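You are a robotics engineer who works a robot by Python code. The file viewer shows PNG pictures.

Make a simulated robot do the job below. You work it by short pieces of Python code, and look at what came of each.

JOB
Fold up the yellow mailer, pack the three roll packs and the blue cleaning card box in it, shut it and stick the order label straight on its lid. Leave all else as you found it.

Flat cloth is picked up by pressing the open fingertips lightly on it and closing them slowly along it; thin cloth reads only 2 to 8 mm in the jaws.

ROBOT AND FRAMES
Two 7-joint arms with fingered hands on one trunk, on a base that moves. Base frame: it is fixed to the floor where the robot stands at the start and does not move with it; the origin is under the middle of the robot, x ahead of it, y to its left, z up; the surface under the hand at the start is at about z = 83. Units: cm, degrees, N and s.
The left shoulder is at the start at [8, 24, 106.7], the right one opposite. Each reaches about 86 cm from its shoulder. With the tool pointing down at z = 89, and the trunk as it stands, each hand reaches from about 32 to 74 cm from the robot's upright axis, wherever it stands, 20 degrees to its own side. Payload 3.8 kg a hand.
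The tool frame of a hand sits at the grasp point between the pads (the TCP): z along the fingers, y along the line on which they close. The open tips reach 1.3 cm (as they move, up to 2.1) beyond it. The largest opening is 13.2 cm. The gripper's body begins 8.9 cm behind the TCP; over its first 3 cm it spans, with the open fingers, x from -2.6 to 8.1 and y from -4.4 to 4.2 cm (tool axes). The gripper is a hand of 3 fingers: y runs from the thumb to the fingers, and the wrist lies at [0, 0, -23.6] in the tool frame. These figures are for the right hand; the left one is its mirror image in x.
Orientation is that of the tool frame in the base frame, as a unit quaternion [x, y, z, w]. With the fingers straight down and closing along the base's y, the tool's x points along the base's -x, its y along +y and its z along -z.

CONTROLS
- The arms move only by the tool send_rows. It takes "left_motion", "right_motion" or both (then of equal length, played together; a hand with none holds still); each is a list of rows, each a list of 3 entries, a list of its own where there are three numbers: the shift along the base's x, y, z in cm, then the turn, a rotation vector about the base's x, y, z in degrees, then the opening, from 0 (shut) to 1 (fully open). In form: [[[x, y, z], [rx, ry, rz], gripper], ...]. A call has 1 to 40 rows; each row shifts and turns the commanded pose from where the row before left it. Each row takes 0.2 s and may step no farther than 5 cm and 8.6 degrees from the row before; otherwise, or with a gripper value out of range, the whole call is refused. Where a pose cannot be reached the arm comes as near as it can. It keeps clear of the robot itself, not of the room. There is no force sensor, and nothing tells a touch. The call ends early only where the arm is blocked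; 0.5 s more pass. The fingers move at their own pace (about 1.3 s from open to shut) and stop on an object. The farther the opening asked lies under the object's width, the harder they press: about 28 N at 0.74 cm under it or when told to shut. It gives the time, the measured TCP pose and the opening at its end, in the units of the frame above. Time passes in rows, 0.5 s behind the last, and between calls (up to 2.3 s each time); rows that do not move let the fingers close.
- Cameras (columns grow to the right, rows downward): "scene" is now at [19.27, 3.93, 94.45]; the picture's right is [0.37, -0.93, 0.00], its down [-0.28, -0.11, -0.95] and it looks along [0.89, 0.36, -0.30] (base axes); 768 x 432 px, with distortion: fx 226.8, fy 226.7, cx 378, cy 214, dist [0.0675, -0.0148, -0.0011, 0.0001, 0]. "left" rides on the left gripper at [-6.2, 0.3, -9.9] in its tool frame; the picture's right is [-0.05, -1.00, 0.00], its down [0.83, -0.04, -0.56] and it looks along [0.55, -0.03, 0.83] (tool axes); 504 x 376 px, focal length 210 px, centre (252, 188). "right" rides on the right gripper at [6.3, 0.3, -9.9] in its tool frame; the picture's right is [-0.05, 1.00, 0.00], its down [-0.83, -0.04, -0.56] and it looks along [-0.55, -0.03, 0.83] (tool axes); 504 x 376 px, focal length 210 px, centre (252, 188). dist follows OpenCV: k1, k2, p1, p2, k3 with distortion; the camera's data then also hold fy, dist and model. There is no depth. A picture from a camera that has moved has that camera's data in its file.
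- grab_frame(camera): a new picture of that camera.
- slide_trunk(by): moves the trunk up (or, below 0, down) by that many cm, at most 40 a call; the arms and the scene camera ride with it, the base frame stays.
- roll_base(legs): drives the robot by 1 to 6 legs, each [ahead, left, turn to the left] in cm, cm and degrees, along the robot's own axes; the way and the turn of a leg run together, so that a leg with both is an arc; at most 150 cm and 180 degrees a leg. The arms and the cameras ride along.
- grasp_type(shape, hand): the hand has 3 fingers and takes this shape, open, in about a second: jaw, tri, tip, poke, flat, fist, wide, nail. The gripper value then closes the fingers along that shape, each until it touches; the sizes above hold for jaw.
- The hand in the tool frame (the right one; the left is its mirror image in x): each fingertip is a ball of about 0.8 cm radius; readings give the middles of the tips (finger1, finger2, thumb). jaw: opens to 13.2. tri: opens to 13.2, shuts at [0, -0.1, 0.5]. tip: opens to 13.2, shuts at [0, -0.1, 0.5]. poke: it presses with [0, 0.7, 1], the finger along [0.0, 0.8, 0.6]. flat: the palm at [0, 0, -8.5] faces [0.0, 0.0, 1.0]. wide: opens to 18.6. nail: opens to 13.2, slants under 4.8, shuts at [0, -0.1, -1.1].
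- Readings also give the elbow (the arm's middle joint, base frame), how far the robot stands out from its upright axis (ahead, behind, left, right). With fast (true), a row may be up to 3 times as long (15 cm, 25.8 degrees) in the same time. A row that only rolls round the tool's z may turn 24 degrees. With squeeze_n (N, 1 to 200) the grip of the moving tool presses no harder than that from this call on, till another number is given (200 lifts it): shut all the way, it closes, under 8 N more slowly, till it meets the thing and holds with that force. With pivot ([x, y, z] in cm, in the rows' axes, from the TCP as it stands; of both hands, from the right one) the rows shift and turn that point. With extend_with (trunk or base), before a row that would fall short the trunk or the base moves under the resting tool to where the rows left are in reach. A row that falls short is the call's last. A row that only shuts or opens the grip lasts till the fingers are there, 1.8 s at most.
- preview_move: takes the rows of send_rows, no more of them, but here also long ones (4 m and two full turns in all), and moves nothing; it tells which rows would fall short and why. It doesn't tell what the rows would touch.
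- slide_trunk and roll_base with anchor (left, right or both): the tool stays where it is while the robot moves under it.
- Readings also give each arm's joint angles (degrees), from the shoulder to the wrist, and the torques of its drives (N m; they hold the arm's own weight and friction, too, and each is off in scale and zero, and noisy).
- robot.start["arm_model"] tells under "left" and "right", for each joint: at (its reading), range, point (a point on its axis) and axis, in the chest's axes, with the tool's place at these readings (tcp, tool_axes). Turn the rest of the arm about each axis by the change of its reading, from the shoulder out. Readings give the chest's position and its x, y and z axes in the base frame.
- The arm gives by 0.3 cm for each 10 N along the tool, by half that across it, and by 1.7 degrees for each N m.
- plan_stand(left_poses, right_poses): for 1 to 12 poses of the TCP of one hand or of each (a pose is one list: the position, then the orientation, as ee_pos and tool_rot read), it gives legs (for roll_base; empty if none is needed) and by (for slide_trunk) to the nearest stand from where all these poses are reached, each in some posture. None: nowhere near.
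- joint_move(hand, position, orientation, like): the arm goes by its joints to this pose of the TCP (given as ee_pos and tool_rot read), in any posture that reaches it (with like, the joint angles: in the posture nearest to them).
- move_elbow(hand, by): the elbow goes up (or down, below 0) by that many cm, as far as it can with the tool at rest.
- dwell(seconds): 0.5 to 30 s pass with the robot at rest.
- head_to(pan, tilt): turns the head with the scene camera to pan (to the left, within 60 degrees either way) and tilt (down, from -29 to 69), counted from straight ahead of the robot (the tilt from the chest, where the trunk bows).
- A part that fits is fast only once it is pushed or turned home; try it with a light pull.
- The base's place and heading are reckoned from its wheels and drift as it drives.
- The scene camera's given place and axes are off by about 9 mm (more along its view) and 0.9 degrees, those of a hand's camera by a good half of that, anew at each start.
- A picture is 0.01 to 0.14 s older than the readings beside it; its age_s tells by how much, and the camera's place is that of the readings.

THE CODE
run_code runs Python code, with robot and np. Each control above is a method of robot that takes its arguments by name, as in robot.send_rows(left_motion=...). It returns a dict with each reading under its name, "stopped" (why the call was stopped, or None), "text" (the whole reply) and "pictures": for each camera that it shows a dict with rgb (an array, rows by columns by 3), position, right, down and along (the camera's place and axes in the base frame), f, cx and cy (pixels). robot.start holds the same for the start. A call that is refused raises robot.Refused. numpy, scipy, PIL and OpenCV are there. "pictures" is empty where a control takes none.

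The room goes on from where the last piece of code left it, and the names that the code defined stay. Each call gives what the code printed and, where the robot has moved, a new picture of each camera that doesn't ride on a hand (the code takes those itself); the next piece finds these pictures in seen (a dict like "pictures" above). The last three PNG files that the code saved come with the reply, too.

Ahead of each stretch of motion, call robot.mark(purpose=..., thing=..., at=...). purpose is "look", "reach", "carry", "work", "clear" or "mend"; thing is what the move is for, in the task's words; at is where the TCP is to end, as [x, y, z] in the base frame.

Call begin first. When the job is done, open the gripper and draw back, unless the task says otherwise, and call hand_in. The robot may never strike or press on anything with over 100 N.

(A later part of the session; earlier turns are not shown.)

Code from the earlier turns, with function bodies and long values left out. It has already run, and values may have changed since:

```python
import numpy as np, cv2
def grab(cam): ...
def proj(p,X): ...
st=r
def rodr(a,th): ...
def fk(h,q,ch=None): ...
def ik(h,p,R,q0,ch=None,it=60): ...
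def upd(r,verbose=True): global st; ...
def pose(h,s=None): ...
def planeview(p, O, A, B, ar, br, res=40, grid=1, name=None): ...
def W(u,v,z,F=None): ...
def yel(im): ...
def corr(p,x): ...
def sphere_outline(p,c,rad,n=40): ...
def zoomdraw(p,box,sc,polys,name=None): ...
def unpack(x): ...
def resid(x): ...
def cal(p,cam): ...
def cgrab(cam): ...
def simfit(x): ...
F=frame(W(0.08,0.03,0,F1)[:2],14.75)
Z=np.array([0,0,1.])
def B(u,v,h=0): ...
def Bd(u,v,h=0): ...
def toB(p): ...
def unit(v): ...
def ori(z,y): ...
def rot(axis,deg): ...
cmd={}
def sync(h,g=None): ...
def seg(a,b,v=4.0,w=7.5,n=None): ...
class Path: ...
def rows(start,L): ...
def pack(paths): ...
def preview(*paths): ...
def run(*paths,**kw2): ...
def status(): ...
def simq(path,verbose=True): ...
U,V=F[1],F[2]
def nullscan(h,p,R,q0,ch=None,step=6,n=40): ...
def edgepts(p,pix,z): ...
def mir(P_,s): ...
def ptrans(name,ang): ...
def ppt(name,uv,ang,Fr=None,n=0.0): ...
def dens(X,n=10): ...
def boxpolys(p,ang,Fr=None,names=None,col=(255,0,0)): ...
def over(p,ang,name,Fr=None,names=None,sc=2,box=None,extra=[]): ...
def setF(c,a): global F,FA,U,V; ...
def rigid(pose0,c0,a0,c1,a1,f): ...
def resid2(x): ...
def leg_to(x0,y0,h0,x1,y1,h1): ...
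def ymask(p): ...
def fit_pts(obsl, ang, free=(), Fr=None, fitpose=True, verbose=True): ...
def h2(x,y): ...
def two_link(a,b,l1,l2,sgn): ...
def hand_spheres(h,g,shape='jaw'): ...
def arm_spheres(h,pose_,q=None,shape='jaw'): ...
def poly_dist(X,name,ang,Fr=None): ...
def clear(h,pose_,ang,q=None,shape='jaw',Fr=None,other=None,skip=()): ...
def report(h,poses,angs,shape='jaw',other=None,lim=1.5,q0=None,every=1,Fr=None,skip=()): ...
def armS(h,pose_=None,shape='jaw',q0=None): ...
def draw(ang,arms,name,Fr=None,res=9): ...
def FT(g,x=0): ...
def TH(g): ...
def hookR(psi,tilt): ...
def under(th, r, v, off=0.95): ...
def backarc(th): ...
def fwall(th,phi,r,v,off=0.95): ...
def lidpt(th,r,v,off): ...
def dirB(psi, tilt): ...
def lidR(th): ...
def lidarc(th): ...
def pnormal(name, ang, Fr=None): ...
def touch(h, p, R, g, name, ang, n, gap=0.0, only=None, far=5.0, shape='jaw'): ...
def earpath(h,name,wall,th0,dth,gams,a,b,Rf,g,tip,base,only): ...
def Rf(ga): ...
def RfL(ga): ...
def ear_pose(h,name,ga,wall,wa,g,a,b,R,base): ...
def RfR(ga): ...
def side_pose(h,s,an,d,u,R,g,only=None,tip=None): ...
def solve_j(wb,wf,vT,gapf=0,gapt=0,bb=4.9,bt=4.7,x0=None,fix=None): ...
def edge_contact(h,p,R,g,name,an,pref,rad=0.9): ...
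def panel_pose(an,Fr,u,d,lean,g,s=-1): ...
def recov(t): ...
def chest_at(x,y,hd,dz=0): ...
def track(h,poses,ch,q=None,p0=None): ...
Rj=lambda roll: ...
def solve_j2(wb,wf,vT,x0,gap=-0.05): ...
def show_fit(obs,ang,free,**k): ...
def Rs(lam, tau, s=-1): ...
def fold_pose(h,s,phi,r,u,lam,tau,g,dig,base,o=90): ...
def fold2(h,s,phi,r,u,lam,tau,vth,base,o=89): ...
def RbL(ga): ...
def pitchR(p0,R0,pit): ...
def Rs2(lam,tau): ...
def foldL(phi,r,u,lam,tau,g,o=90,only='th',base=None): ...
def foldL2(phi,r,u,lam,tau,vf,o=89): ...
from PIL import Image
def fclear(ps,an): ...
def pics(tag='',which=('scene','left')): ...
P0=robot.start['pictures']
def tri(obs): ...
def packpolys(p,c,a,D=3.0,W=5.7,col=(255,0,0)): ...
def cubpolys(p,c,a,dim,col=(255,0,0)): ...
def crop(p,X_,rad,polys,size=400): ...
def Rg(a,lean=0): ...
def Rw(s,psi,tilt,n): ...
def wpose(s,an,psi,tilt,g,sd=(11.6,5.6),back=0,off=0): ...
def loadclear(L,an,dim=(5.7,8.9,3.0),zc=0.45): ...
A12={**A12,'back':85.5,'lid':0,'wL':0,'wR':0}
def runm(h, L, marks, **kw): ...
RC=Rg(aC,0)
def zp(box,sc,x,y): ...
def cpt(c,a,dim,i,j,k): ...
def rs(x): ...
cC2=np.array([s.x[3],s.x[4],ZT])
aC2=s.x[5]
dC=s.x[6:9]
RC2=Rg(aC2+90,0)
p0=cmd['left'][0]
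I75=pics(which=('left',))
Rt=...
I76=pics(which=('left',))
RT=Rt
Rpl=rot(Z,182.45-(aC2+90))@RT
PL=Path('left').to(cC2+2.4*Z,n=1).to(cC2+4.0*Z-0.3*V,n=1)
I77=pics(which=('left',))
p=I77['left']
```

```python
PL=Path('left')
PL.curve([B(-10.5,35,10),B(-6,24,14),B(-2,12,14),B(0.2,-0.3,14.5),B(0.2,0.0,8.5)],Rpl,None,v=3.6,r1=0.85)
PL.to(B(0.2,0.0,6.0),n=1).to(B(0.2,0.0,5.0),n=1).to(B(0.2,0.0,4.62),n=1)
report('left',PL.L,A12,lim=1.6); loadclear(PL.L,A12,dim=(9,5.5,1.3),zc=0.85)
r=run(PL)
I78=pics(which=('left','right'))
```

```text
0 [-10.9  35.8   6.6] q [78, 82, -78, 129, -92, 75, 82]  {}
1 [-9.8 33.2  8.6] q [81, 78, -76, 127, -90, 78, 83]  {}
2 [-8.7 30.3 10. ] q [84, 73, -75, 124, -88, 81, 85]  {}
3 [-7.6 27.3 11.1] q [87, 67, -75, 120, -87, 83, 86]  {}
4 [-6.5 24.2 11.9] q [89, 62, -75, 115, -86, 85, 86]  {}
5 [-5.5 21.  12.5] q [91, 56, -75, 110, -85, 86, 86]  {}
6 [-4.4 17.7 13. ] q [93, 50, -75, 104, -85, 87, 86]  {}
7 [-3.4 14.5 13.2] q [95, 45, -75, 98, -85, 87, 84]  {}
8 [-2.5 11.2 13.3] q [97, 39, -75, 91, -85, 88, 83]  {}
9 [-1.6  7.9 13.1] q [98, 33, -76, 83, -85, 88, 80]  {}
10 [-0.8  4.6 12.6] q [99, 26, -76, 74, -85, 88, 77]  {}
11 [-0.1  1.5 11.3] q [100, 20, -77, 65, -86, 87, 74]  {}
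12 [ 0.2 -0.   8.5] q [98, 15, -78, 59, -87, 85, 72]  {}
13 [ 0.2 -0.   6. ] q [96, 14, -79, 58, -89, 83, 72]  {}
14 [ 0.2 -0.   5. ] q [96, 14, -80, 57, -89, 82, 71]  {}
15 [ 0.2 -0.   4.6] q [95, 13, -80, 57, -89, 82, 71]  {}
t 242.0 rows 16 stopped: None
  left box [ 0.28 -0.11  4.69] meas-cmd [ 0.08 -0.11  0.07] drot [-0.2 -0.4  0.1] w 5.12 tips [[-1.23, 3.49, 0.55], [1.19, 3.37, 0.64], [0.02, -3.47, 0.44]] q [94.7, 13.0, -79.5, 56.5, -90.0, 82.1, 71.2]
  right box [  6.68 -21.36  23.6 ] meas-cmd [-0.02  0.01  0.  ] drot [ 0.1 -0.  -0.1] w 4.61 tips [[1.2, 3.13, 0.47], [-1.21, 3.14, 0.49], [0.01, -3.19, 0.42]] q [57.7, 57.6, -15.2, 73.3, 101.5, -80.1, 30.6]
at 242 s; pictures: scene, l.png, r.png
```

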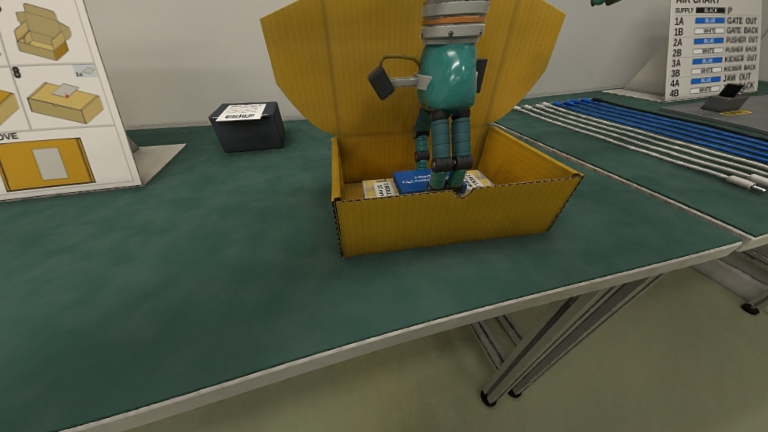

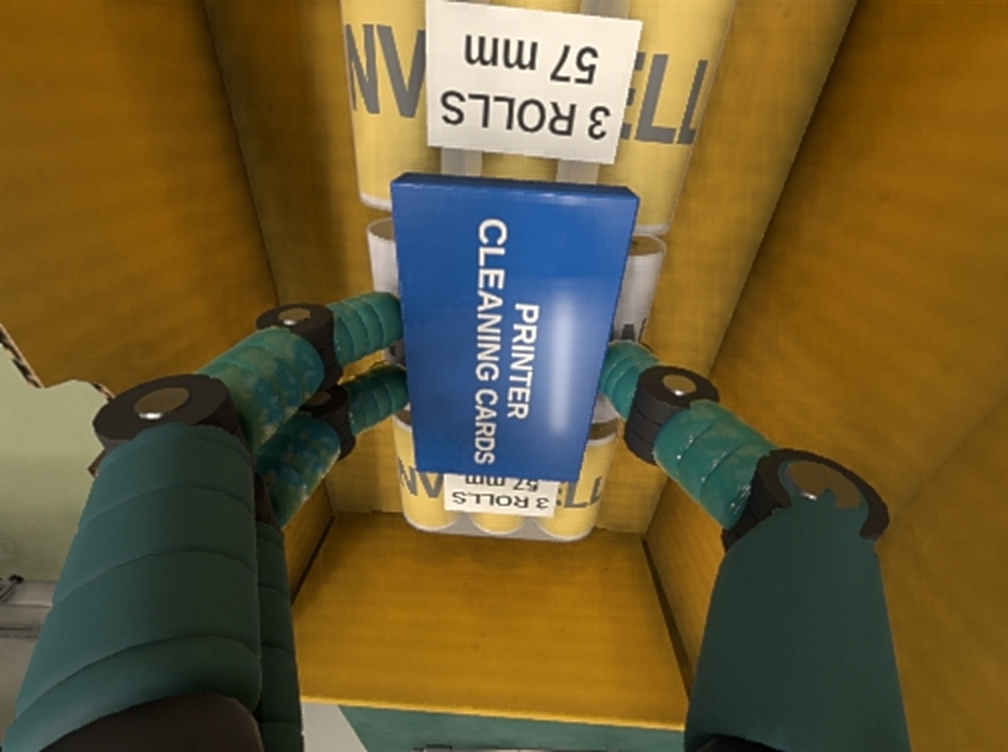

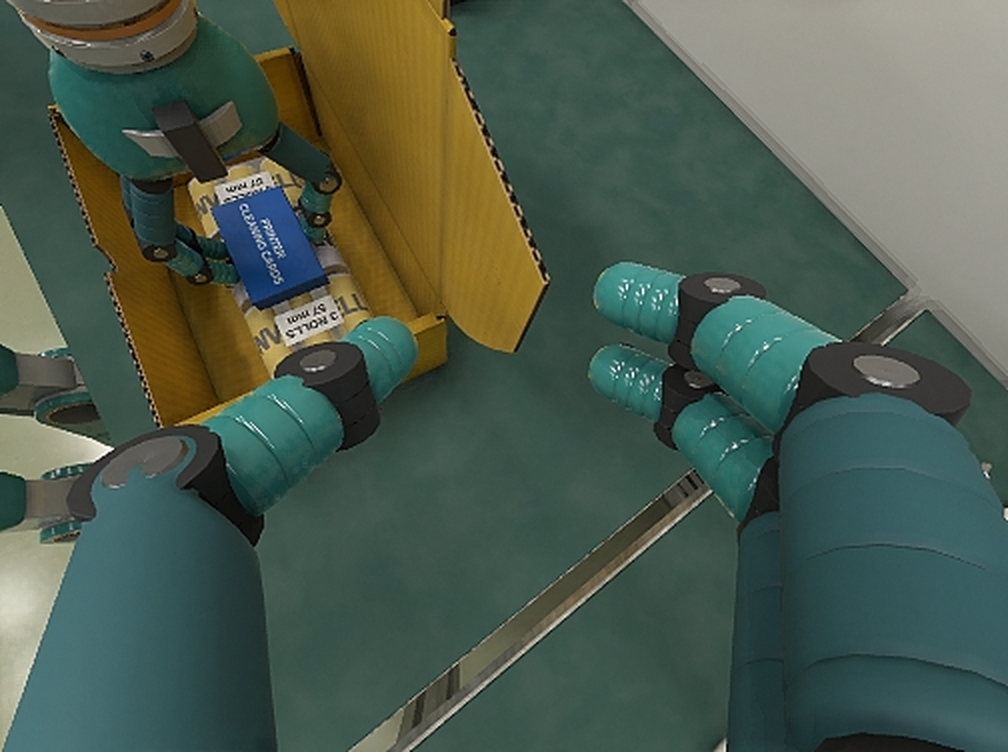

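```python
def wframe(s,an):
    nm='wL' if s>0 else 'wR'; P_=ppt(nm,[(16.516,s*11.998),(17.516,s*11.998),(16.516,s*12.998)],an)
    return P_[0],P_[1]-P_[0],P_[2]-P_[0],-pnormal(nm,an)
def wpinch(s,an,beta,gam,g,fo=True,sd=(11.7,5.5),back=0,off=0):
    # fo: fingers on the outer face; gam>0: the hand stands on the wing's inner side
    O,es,ed,n=wframe(s,an); b=np.radians(beta); ga=np.radians(gam)
    w=np.cos(b)*ed+np.sin(b)*es; z=-np.cos(ga)*w+np.sin(ga)*n; y=np.sin(ga)*w+np.cos(ga)*n
    R=ori(z,y if fo else -y); X=O+sd[0]*es+sd[1]*ed+off*n
    return (X-(0.45+back)*z,R,g)
def LA(alpha,th,tuck=0,back=85.5,base=None,**k): return {**(base or A12),'back':back,'lid':180-alpha-back,'wL':th,'wR':th,'tuck':tuck,**k}
def wplan(fo,s,g0,g1,beta=55):
    out=[];ans=[]
    for t in np.linspace(0,1,9):
        an=LA(94.5-5*t,95*t); out.append(wpinch(s,an,beta,g0+(g1-g0)*t,0.02,fo)); ans.append(an)
    for al in (80,70,60,50,45):
        an=LA(al,95); out.append(wpinch(s,an,beta,g1,0.02,fo)); ans.append(an)
    return out,ans
def trackq(h,poses,q0=None,step=10):
    q=np.array(q0 if q0 is not None else st[h+'_joint angles']); a=cmd[h]
    for ps in seg(a,poses[0],4,step,None): q,e=ik(h,ps[0],ps[1],q)
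    return q
for nm,h,s,fo,g0,g1 in [('R','right',-1,True,25,-18),('L fingers out','left',1,True,25,-18),('L thumb out','left',1,False,18,-28)]:
    ps,ans=wplan(fo,s,g0,g1); print(nm)
    report(h,ps,ans,lim=1.0,q0=trackq(h,ps),every=2,skip=())
    Pt=Path(h); Pt.to(cmd[h][0]+10*Z*(h=='left'),n=1).to(*ps[0],n=6); Pt.L+=ps[1:]
    preview(Pt)
```

```text
R
0 [  9.7 -17.7  20.4] q [68, 52, -26, 68, 91, -83, 22]  {'wR': (-0.11, 'f1d')}
2 [  7.2 -17.2  20.6] q [65, 56, -27, 82, 86, -81, 51]  {'wR': (-0.06, 'f1d')}
4 [  5.1 -15.9  20.6] q [62, 59, -28, 93, 81, -81, 79]  {'wR': (-0.04, 'f2d')}
6 [  3.7 -13.9  20.5] q [60, 59, -27, 102, 76, -80, 106]  {'wR': (-0.05, 'f1d')}
8 [  3.1 -11.6  20.4] q [57, 57, -26, 111, 66, -78, 132]  {'wR': (-0.1, 'f1d')}
10 [ -0.5 -11.6  17.7] q [35, 61, -22, 129, 43, -59, 138]  {'wR': (-0.1, 'f1d')}
12 [ -3.2 -11.6  13.9] q [12, 52, -19, 131, 10, -36, 138]  {'wR': (-0.1, 'f2d')}
13 [ -3.6 -11.6  12.8] q [7, 47, -19, 129, 3, -28, 137]  {'wR': (-0.1, 'f1d')}
20 rows: every row is in reach
right fingertips at the last pose, as now bent (base frame): [[34.3, -15.6, 96.7], [33.9, -15.4, 94.3], [32.2, -9.6, 96.2]]
L fingers out
0 [ 9.7 17.7 20.4] q [101, 68, -90, 102, -84, 39, -105]  {'wL': (-0.11, 'f1d')}
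2 [ 7.2 17.2 20.6] q [107, 67, -93, 108, -95, 45, -72]  {'wL': (-0.06, 'f2d')}
4 [ 5.1 15.9 20.6] q [110, 64, -94, 113, -101, 51, -42]  {'wL': (-0.04, 'f1d')}
6 [ 3.7 13.9 20.5] q [110, 60, -93, 116, -109, 56, -12]  {'wL': (-0.05, 'f2d')}
8 [ 3.1 11.6 20.4] q [109, 54, -91, 118, -119, 64, 17]  {'wL': (-0.1, 'f2d')}
10 [-0.5 11.6 17.7] q [105, 47, -99, 132, -152, 83, 39]  {'wL': (-0.1, 'f2d')}
12 [-3.2 11.6 13.9] q [121, 15, -134, 131, -161, 102, 79]  {'wL': (-0.1, 'f2d')}
13 [-3.6 11.6 12.8] q [118, 10, -137, 128, -161, 108, 82]  {'wL': (-0.1, 'f2d')}
20 rows: every row is in reach
left fingertips at the last pose, as now bent (base frame): [[33.3, 13.9, 96.6], [33.0, 13.5, 94.2], [31.6, 7.0, 96.2]]
L thumb out
0 [ 9.8 17.7 20.4] q [82, 62, -60, 94, -84, 59, 64]  {'wL': (-0.13, 'thd')}
2 [ 7.3 17.2 20.6] q [85, 64, -63, 102, -91, 61, 94]  {'wL': (-0.04, 'thd')}
4 [ 5.2 15.9 20.6] q [87, 63, -65, 109, -98, 61, 123]  {'wL': (-0.05, 'thd')}
6 [ 3.7 14.  20.5] q [86, 62, -65, 115, -109, 62, 153]  {'wL': (-0.09, 'thd')}
8 [ 3.1 11.7 20.4] q [66, 44, -40, 120, -133, 85, 169]  {'wL': (-0.18, 'thd')}
10 [-0.5 11.7 17.7] q [55, 42, -46, 134, -161, 84, 169] IKERR 1.0 {'wL': (-0.18, 'thd')}
12 [-3.1 11.7 13.9] q [58, 51, -55, 137, -161, 76, 169] IKERR 8.0 {'wL': (-0.18, 'thd')}
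13 [-3.6 11.7 12.8] q [60, 52, -58, 137, -161, 75, 169] IKERR 9.8 {'wL': (-0.18, 'thd')}
20 rows: left hand would fall short: row 18, 19, 20 (row 18: joint 5, 7 at its end (1 is at the shoulder); short by 2.6 cm and 11.0 degrees; another posture of the arm reaches the last pose; with extend_with the robot looks for a place from which the rows are in reach)
left fingertips at the last pose, as now bent (base frame): [[31.0, 7.0, 95.1], [31.5, 7.3, 97.4], [33.6, 13.6, 95.3]]
at 242 s; pictures: scene
```

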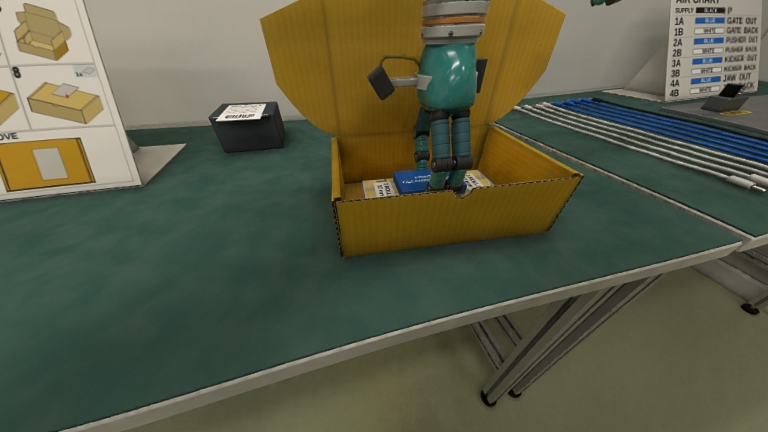

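```python
print('head cam',toB(cgrab('scene')['position']).round(1))
def tuckhand(alpha,tk,v,yaw,g=0.37):
    an=LA(alpha,92,tk); 
    th=ppt('tuck',(32.881+5.3,v),an)[0]-0.9*pnormal('tuck',an); fi=ppt('lid',(32.881-2.5,v),an)[0]-0.9*pnormal('lid',an)
    y=(fi-th)/np.linalg.norm(fi-th); z=np.cross(y,V); z*=np.sign(z@U); R=rot(y,yaw)@ori(z,y)
    return ((th+fi)/2-0.47*R[:,2],R,g),an
for h,v,yaws in (('left',3,(0,20,35,-20,-35)),('right',-4,(0,20,35,-20,-35))):
  for yaw in yaws:
    ps,an=tuckhand(24,106,v,yaw); wr=toB(ps[0]-23.6*ps[1][:,2])
    Pt=Path(h); Pt.to(cmd[h][0]+14*Z*(h=='left'),n=1)
    if h=='left': Pt.to(B(-5,12,22),Rg(90,0),n=3)
    Pt.to(*ps,n=6)
    n,kw=pack([Pt]); t=robot.preview_move(**kw)['text'].split('\n')[0]
    print(h,yaw,'wrist',wr.round(0),t[:230])
```

```text
head cam [-26.8  11.5  20.9]
left 0 wrist [-24.   3.  28.] every row is in reach
left 20 wrist [-23.  -5.  27.] every row is in reach
left 35 wrist [-20. -11.  25.] every row is in reach
left -20 wrist [-23.  11.  27.] every row is in reach
left -35 wrist [-20.  17.  25.] every row is in reach
right 0 wrist [-24.  -4.  28.] every row is in reach
right 20 wrist [-23. -12.  27.] every row is in reach
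right 35 wrist [-20. -18.  25.] every row is in reach
right -20 wrist [-23.   4.  27.] every row is in reach
right -35 wrist [-20.  10.  25.] every row is in reach
at 242 s; pictures: scene
```

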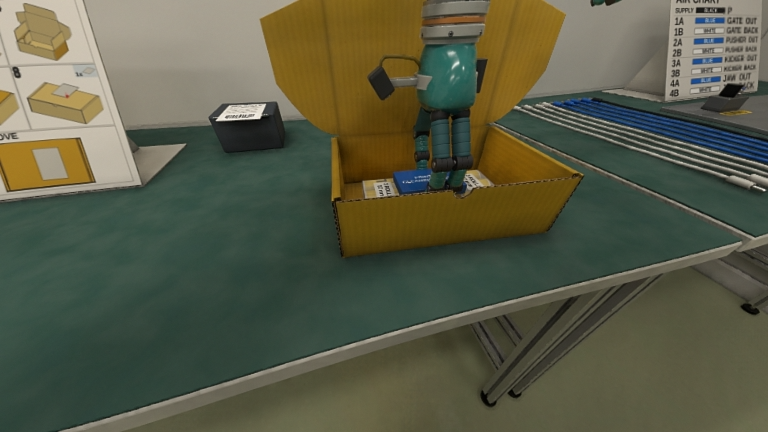

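```python
G_=globals(); cands=[]
for k,v in list(G_.items()):
    if isinstance(v,dict) and 'rgb' in v and v['rgb'].shape[1]==504 and k[0] in 'LR' and k[1:].isdigit() and 'S'+k[1:] in G_ and isinstance(G_['S'+k[1:]],dict):
        cands.append((k,v,G_['S'+k[1:]]['position']))
    if isinstance(v,dict) and k.startswith('I') and k[1:].isdigit():
        for c in ('left','right'):
            if c in v: cands.append((k+c,v[c],np.array([9.,9,104])))
cands+= [('P0l',P0['left'],P0['scene']['position']),('P0r',P0['right'],P0['scene']['position'])]
sel=[]
for k,v,hp in cands:
    if (hp-v['position'])@v['along']>3:
        q=proj(v,hp[None])[0]
        if -40<q[0]<544 and -40<q[1]<416: sel.append((k,v,q)); print(k,q.round(0),round(np.linalg.norm(hp-v['position'])))
ims=[]
for k,v,q in sel[:6]:
    im=v['rgb'].copy(); cv2.circle(im,(int(q[0]),int(q[1])),5,(255,0,0),1); cv2.putText(im,k,(5,20),0,0.7,(255,0,255),2); ims.append(im)
while len(ims)<6: ims.append(np.zeros((376,504,3),np.uint8))
Image.fromarray(np.vstack([np.hstack(ims[:3]),np.hstack(ims[3:])])).save('z1.png')
```

```text
L1 [537. 228.] 52
P0l [513. 222.] 54
at 242 s; pictures: z1.png
```

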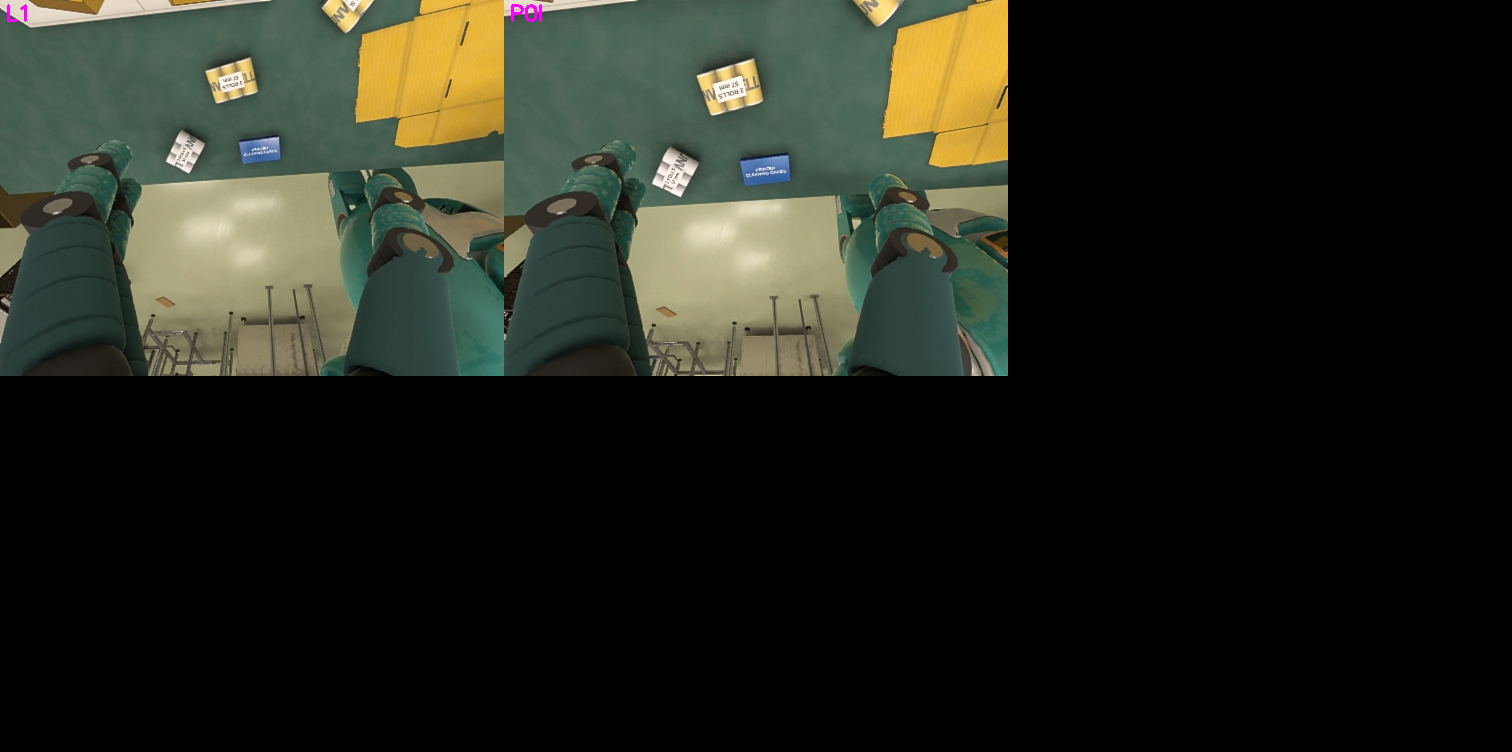

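```python
for u in (-18,-22,-26,-30,-34):
  for hh in (8,20):
    Pt=Path('left'); Pt.to(cmd['left'][0]+14*Z,n=1).to(B(-10,11.5,hh),Rg(150,0),n=2).to(B(u,11.5,hh),n=8)
    n,kw=pack([Pt]); t=robot.preview_move(**kw)['text'].split('\n')[0]
    print(u,hh,t[:260])
```

```text
-18 8 every row is in reach
-18 20 every row is in reach
-22 8 every row is in reach
-22 20 every row is in reach
-26 8 left hand would fall short: row 11 (row 11: the arm would meet the robot's body; short by 0.4 cm and 0.0 degrees; the last pose is in reach with the trunk moved by -20.0 cm; with extend_with the robot looks for a place from which the rows are in reach)
-26 20 left hand would fall short: row 10, 11 (row 10: the arm would meet the robot's body; short by 1.6 cm and 0.0 degrees; the last pose is in reach with the trunk moved by -5.0 cm; with extend_with the robot looks for a place from which the rows are in reach)
-30 8 left hand would fall short: row 10, 11 (row 10: the arm would meet the robot's body; short by 1.9 cm and 0.0 degrees; the last pose is in reach with the trunk moved by -35.0 cm; with extend_with the robot looks for a place from which the rows are in reach)
-30 20 left hand would fall short: row 9, 10, 11 (row 9: the arm would meet the robot's body; short by 2.5 cm and 0.0 degrees; the last pose is in reach with the trunk moved by -20.0 cm; with extend_with the robot looks for a place from which the rows are in reach)
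-34 8 left hand would fall short: row 9, 10, 11 (row 9: the arm would meet the robot's body; short by 2.4 cm and 0.0 degrees; no clear posture reaches the last pose from here; it does with the base -7.1 cm ahead and 7.1 to the left; with extend_with the robot looks 
-34 20 left hand would fall short: row 8, 9, 10, 11 (row 8: the arm would meet the robot's body; short by 2.6 cm and 0.0 degrees; the last pose is in reach with the trunk moved by -25.0 cm; with extend_with the robot looks for a place from which the rows are in reach
at 242 s; pictures: scene
```

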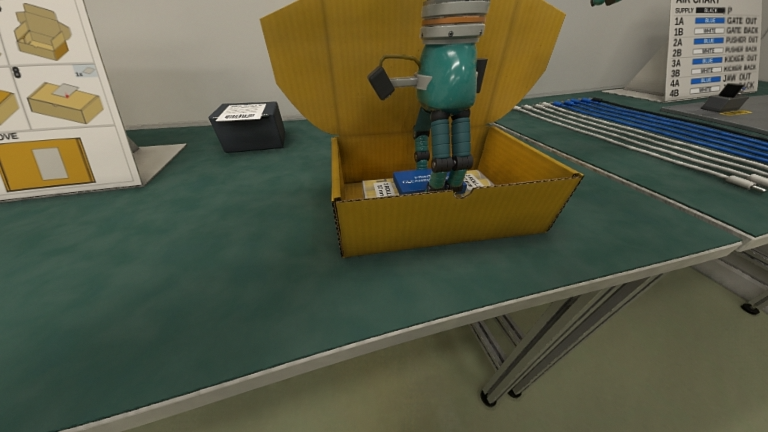

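```python
AL0=LA(94.5,0)
LW=wpinch(1,AL0,55,25,0.35,back=5.0); RWp=wpinch(-1,AL0,55,25,0.35,back=5.0)
print(toB(LW[0]).round(1),toB(RWp[0]).round(1))
Rn=cmd['left'][1]; Rmid=rot(U,-18)@Rg(92.45,0)
print(Rmid[:,2])
PL=Path('left').to(g=0.5,n=1).to(B(0.1,0.1,7.5),n=1)
PL.curve([B(0,0.5,12),B(-3,4,16),B(-5,13,20)],Rmid,0.42,n=12)
PL.curve([B(-6,19,23),B(0,21,25),LW[0]],LW[1],0.35,n=12)
report('left',PL.L,AL0,lim=2.5); preview(PL)
from scipy.spatial.transform import Rotation as Rot
print(max(np.degrees(Rot.from_matrix(b[1]@a[1].T).magnitude()) for a,b in zip(PL.L,PL.L[1:])))
```

```text
[ 7.9 20.3 24.3] [  7.9 -20.3  24.3]
[ 0.01320972 -0.30873452 -0.95105652]
0 [ 0.2 -0.   4.6] q [94, 13, -80, 56, -90, 82, 71]  {'front': (2.08, 'f1m'), 'back': (1.79, 'thp'), 'lid': (1.72, 'thp')}
1 [0.1 0.1 7.5] q [97, 15, -78, 58, -88, 84, 72]  {'lid': (2.05, 'thp')}
2 [-0.1  0.4  9.1] q [97, 17, -77, 63, -89, 84, 67]  {}
3 [-0.4  0.9 10.6] q [98, 20, -77, 69, -89, 84, 62]  {}
4 [-0.9  1.7 12. ] q [98, 24, -76, 74, -89, 83, 57]  {}
5 [-1.4  2.6 13.2] q [98, 27, -75, 80, -89, 83, 52]  {}
6 [-1.9  3.7 14.3] q [98, 31, -74, 85, -89, 82, 46]  {}
7 [-2.4  4.9 15.3] q [97, 34, -73, 90, -89, 82, 40]  {}
8 [-2.9  6.1 16.2] q [97, 38, -71, 94, -88, 81, 33]  {}
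9 [-3.4  7.4 17.1] q [96, 41, -70, 98, -88, 80, 26]  {}
10 [-3.9  8.7 17.9] q [95, 45, -68, 101, -87, 80, 18]  {}
11 [-4.3 10.1 18.6] q [94, 48, -67, 104, -85, 79, 10]  {}
12 [-4.7 11.6 19.3] q [92, 51, -65, 106, -84, 79, 2]  {}
13 [-5. 13. 20.] q [91, 54, -63, 108, -82, 79, -7]  {}
14 [-5.1 14.4 20.7] q [91, 57, -62, 112, -83, 79, -13]  {}
15 [-4.9 15.7 21.4] q [91, 60, -61, 114, -84, 79, -19]  {}
16 [-4.4 16.9 22.1] q [90, 63, -60, 116, -85, 78, -26]  {}
17 [-3.6 18.  22.8] q [90, 65, -59, 117, -86, 78, -34]  {}
18 [-2.4 18.9 23.3] q [89, 67, -59, 117, -87, 76, -42]  {}
19 [-1.1 19.5 23.8] q [88, 68, -58, 117, -88, 75, -50]  {}
20 [ 0.3 19.9 24.1] q [87, 69, -57, 116, -89, 73, -59]  {}
21 [ 1.8 20.2 24.3] q [86, 70, -57, 115, -90, 71, -68]  {}
22 [ 3.3 20.4 24.4] q [85, 70, -56, 113, -91, 68, -77]  {}
23 [ 4.9 20.5 24.4] q [83, 70, -56, 111, -92, 65, -86]  {}
24 [ 6.4 20.4 24.4] q [82, 70, -56, 109, -92, 63, -96]  {}
25 [ 7.9 20.3 24.3] q [81, 70, -55, 106, -91, 60, -106]  {}
26 rows: every row is in reach
left fingertips at the last pose, as now bent (base frame): [[46.6, 19.4, 108.5], [46.4, 21.3, 107.0], [40.0, 18.4, 106.0]]
7.641157329409441
at 242 s; pictures: scene
```

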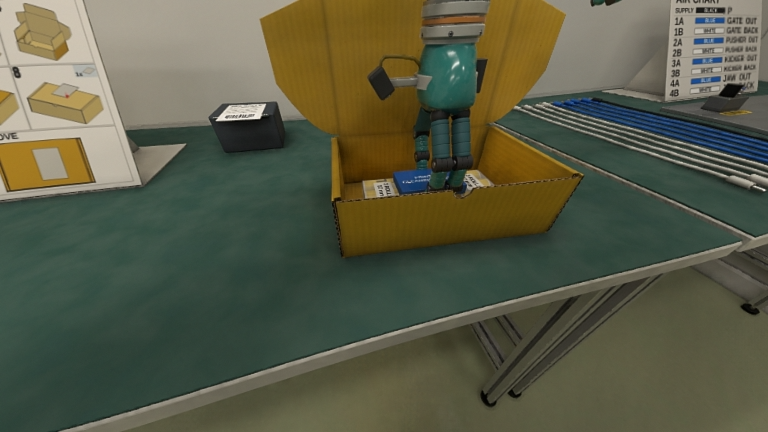

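```python
L_=PL.L
r=runm('left',L_[:1],[(0,'clear','blue cleaning card box in the mailer')])
PL=Path('left'); PL.L=L_[1:]
PR=Path('right').wait(len(PL.L)-4).to(*RWp,n=4)
report('right',PR.L[-4:],AL0,lim=2.0)
robot.mark(purpose='reach',thing='wings of the mailer lid',at=LW[0].tolist())
r=run(PL,PR)
I79=pics(which=('scene','left','right'))
over(I79['left'],AL0,'l.png'); over(I79['right'],AL0,'r.png'); over(I79['scene'],AL0,'s.png',box=(200,0,640,280),sc=3);
```

```text
t 243.1 rows 1 stopped: None
  left box [ 0.38 -0.08  4.71] meas-cmd [ 0.18 -0.08  0.09] drot [-0.  -0.3  0.1] w 6.6 tips [[-1.17, 4.05, 0.52], [1.16, 4.07, 0.57], [-0.06, -4.19, 0.52]] q [94.6, 13.0, -79.5, 56.5, -90.1, 82.1, 71.2]
  right box [  6.68 -21.35  23.61] meas-cmd [-0.02  0.02  0.01] drot [ 0.1 -0.  -0.1] w 4.61 tips [[1.2, 3.13, 0.47], [-1.21, 3.14, 0.49], [0.01, -3.19, 0.42]] q [57.7, 57.6, -15.2, 73.3, 101.5, -80.1, 30.6]
0 [  7.  -21.1  23.8] q [61, 57, -17, 72, 100, -82, 28]  {}
1 [  7.3 -20.8  23.9] q [64, 57, -20, 71, 98, -84, 26]  {}
2 [  7.6 -20.6  24.1] q [66, 56, -22, 70, 96, -86, 24]  {}
3 [  7.9 -20.3  24.3] q [69, 56, -24, 69, 94, -87, 22]  {}
t 249.1 rows 25 stopped: None
  left box [ 7.98 20.44 24.22] meas-cmd [ 0.07  0.11 -0.04] drot [0.  0.2 0.1] w 4.68 tips [[-1.23, 3.0, 0.53], [1.19, 3.09, 0.47], [-0.08, -3.25, 0.46]] q [81.4, 70.0, -55.7, 106.0, -90.6, 59.8, -105.8]
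  right box [  7.86 -20.26  24.34] meas-cmd [-0.05  0.07  0.08] drot [-0.   0.1  0.1] w 4.61 tips [[1.2, 3.13, 0.47], [-1.21, 3.14, 0.49], [0.01, -3.19, 0.42]] q [69.0, 56.2, -23.5, 69.6, 93.5, -87.5, 22.7]
at 249 s; pictures: scene, l.png, r.png, s.png
```

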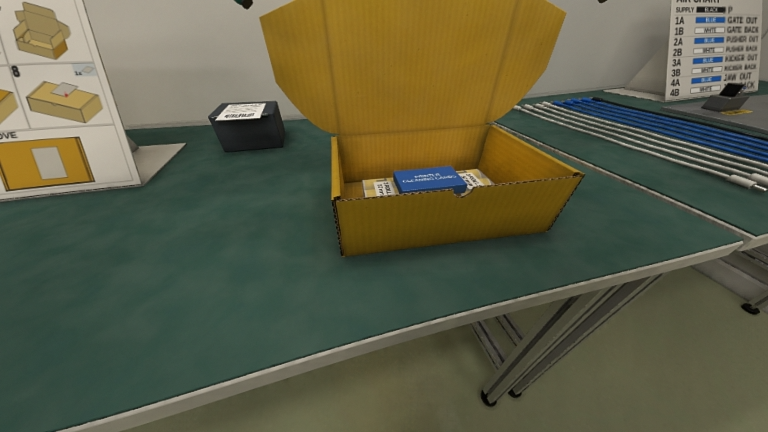

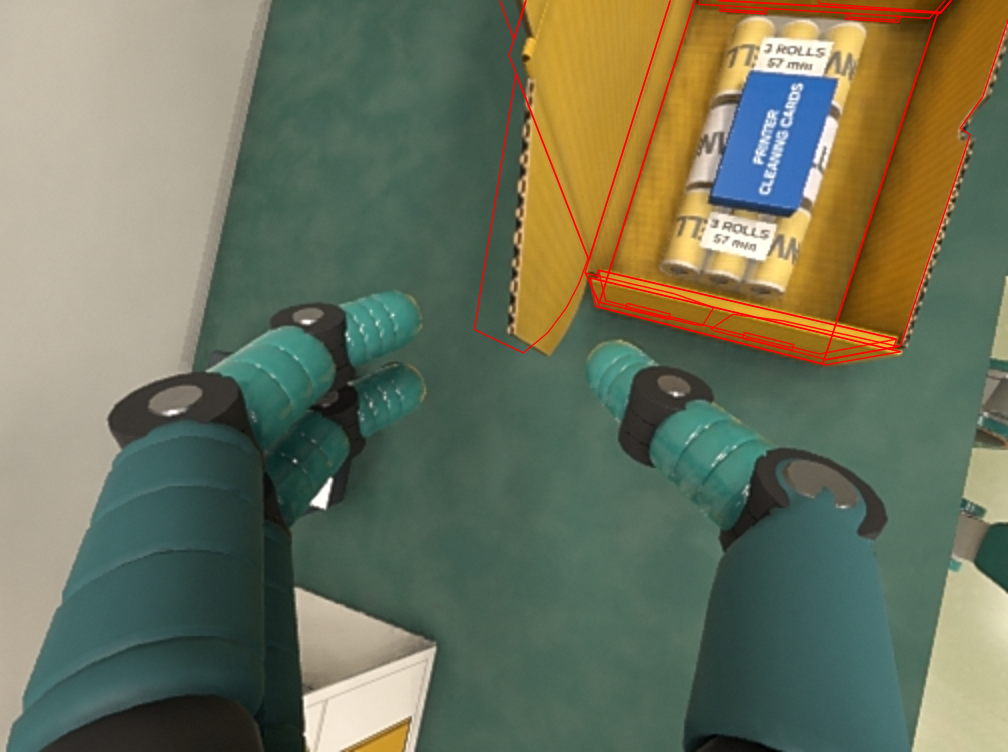

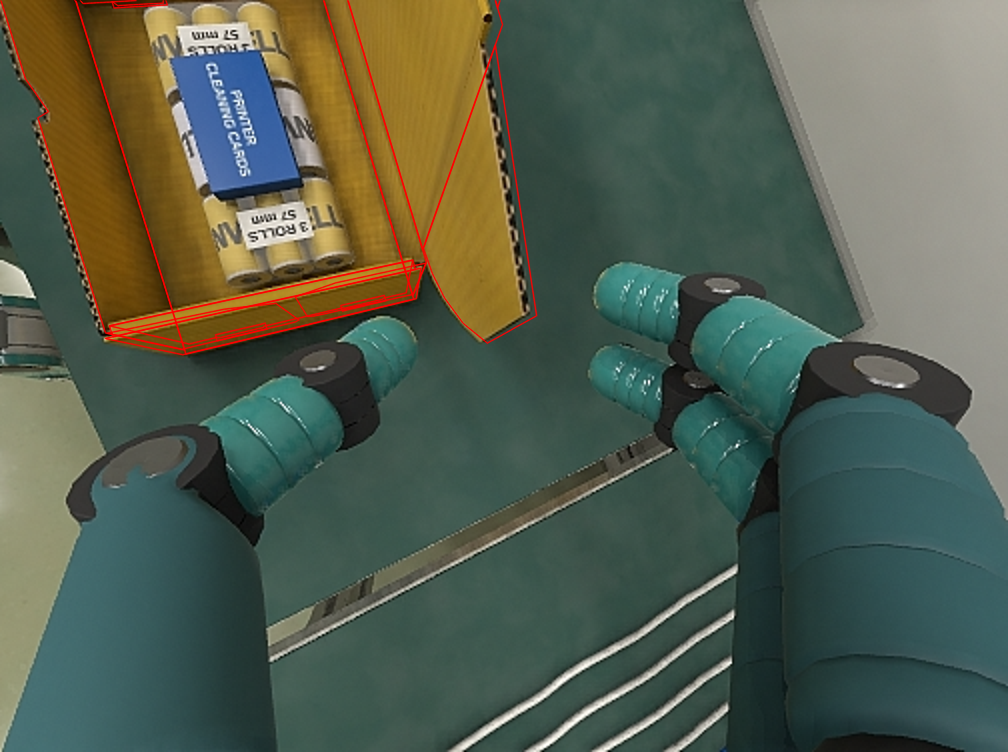

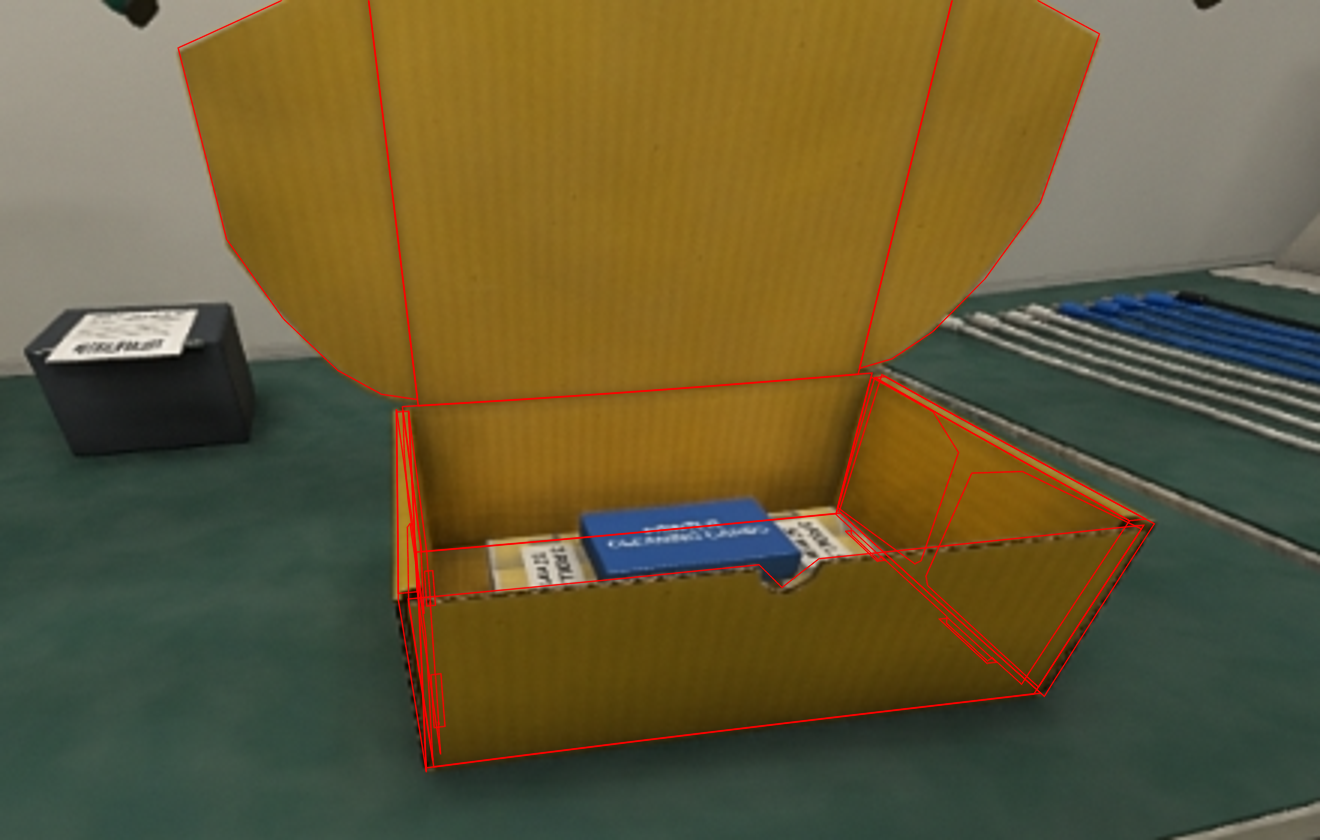

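```python
Lc,Rc,Sc=I79['left'],I79['right'],I79['scene']
pts=[(Lc,'wL',(29.82,19.28),h2(512,333)),(Lc,'wL',(23.79,19.28),h2(551,354)),(Lc,'wL',(32.23,12),h2(529,76)),
     (Rc,'wR',(29.82,-19.28),h2(527,313)),(Rc,'wR',(23.79,-19.28),h2(483,341)),(Rc,'wR',(32.23,-12),h2(487,42))]
f,fa,A13=fit_pts(pts,AL0,['lid','wL','wR'],F,False)
al0=180-A13['back']-A13['lid']; print(al0)
def LA2(alpha,tl,tr,tuck=0,back=85.5): return LA(alpha,0,tuck,back,wL=tl,wR=tr)
WS=[];
for t in np.linspace(0,1,15):
    an=LA2(al0-5*t,A13['wL']+(94-A13['wL'])*t,A13['wR']+(94-A13['wR'])*t)
    WS.append((wpinch(1,an,55,25-43*t,0.0),wpinch(-1,an,55,25-43*t,0.0),an))
print(max(np.degrees(Rot.from_matrix(b[k][1]@a[k][1].T).magnitude()) for a,b in zip(WS,WS[1:]) for k in (0,1)))
PL=Path('left').to(WS[0][0][0],WS[0][0][1],0.22,n=3); PR=Path('right').to(WS[0][1][0],WS[0][1][1],0.22,n=3)
report('left',PL.L,A13,lim=1.5); report('right',PR.L,A13,lim=1.5)
```

```text
du,dv,da [0. 0. 0.] {'lid': np.float64(1.0), 'wL': np.float64(9.5), 'wR': np.float64(0.5)} res [ 0.3  2.1 -0.8  2.1 -2.1 -1.1  0.4  2.3 -0.   1.4 -0.8  1.4]
93.45574611328597
5.532886412313829
0 [ 8.1 19.4 23. ] q [82, 68, -57, 108, -96, 59, -99]  {}
1 [ 8.4 18.5 21.7] q [82, 67, -59, 109, -102, 59, -92]  {'wL': (1.29, 'f1d')}
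2 [ 8.6 17.6 20.5] q [82, 64, -61, 109, -107, 59, -86]  {'wL': (1.09, 'f2d')}
0 [  8.4 -19.5  23. ] q [68, 55, -24, 70, 92, -86, 23]  {'wR': (1.48, 'f2d')}
1 [  8.9 -18.6  21.7] q [67, 54, -25, 70, 91, -84, 23]  {'wR': (0.9, 'f2d')}
2 [  9.5 -17.7  20.4] q [67, 53, -25, 71, 90, -82, 23]  {'wR': (1.09, 'f2d')}
at 249 s; pictures: none, as the robot has not moved
```

```python
PL.to(g=0.0,n=1); PR.to(g=0.0,n=1)
robot.mark(purpose='reach',thing='wings of the mailer lid',at=WS[0][0][0].tolist())
r=run(PL,PR,squeeze_n=14)
I80=pics(which=('left','right'))
over(I80['left'],A13,'l.png'); over(I80['right'],A13,'r.png');
```

```text
t 252.8 rows 4 stopped: None
  left box [ 8.71 17.62 20.5 ] meas-cmd [0.14 0.   0.04] drot [-0.1  0.4  0.1] w 0.0 tips [[-1.21, 0.6, 0.54], [1.17, 0.69, 0.48], [0.03, -0.9, 0.24]] q [81.5, 64.0, -60.3, 108.7, -107.2, 60.0, -85.9]
  right box [  9.24 -17.67  20.52] meas-cmd [-0.21  0.06  0.12] drot [0.1 0.3 0.2] w 0.07 tips [[1.2, 0.79, 0.5], [-1.18, 0.77, 0.46], [0.01, -0.87, 0.43]] q [66.5, 52.5, -25.0, 71.1, 90.3, -82.5, 23.6]
at 253 s; pictures: scene, l.png, r.png
```

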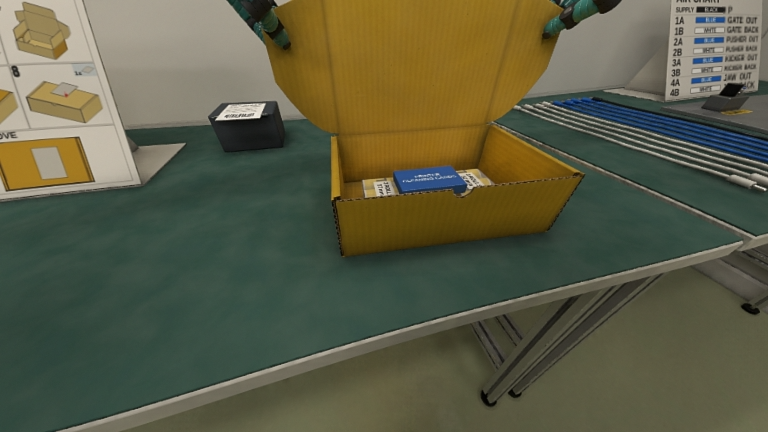

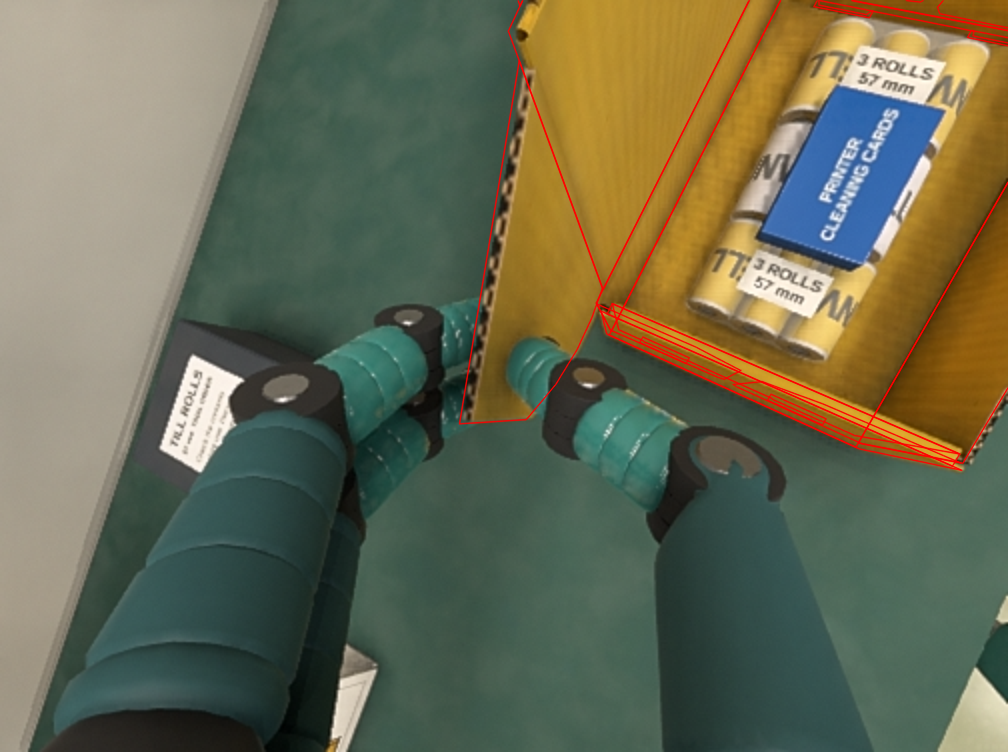

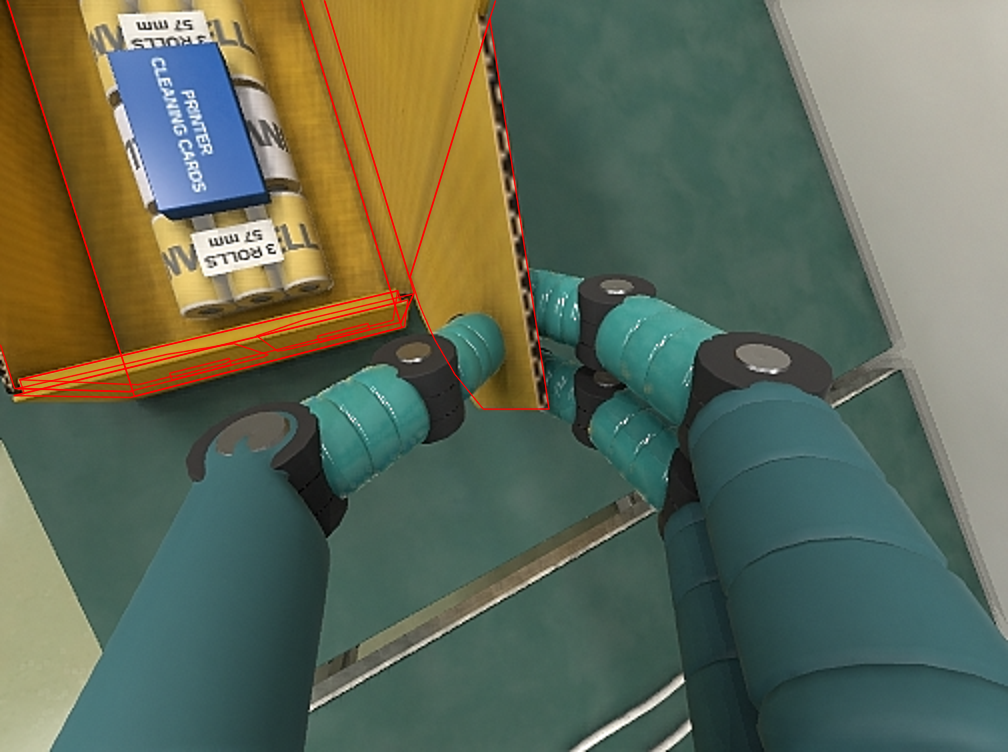

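```python
PL=Path('left'); PR=Path('right')
PL.L=[w[0] for w in WS[1:8]]; PR.L=[w[1] for w in WS[1:8]]
robot.mark(purpose='work',thing='wings of the mailer lid',at=WS[-1][0][0].tolist())
r=run(PL,PR)
I81=pics(which=('scene','left','right'))
an=WS[7][2]
over(I81['left'],an,'l.png'); over(I81['right'],an,'r.png'); over(I81['scene'],an,'s.png',box=(200,0,640,280),sc=3);
```

```text
t 254.9 rows 7 stopped: None
  left box [ 4.91 15.77 20.51] meas-cmd [ 0.27  0.23 -0.01] drot [0.1 0.4 0.2] w 0.0 tips [[-1.14, 0.5, 0.45], [1.17, 0.69, 0.48], [0.03, -0.9, 0.24]] q [84.4, 57.6, -59.6, 114.3, -113.3, 75.6, -41.6]
  right box [  5.02 -15.93  20.67] meas-cmd [ 0.09 -0.05  0.16] drot [ 0.   0.1 -0.2] w 0.07 tips [[1.21, 0.73, 0.43], [-1.19, 0.78, 0.38], [0.0, -0.64, 0.35]] q [61.3, 59.4, -26.9, 94.6, 81.3, -80.1, 78.9]
at 255 s; pictures: scene, l.png, r.png, s.png
```

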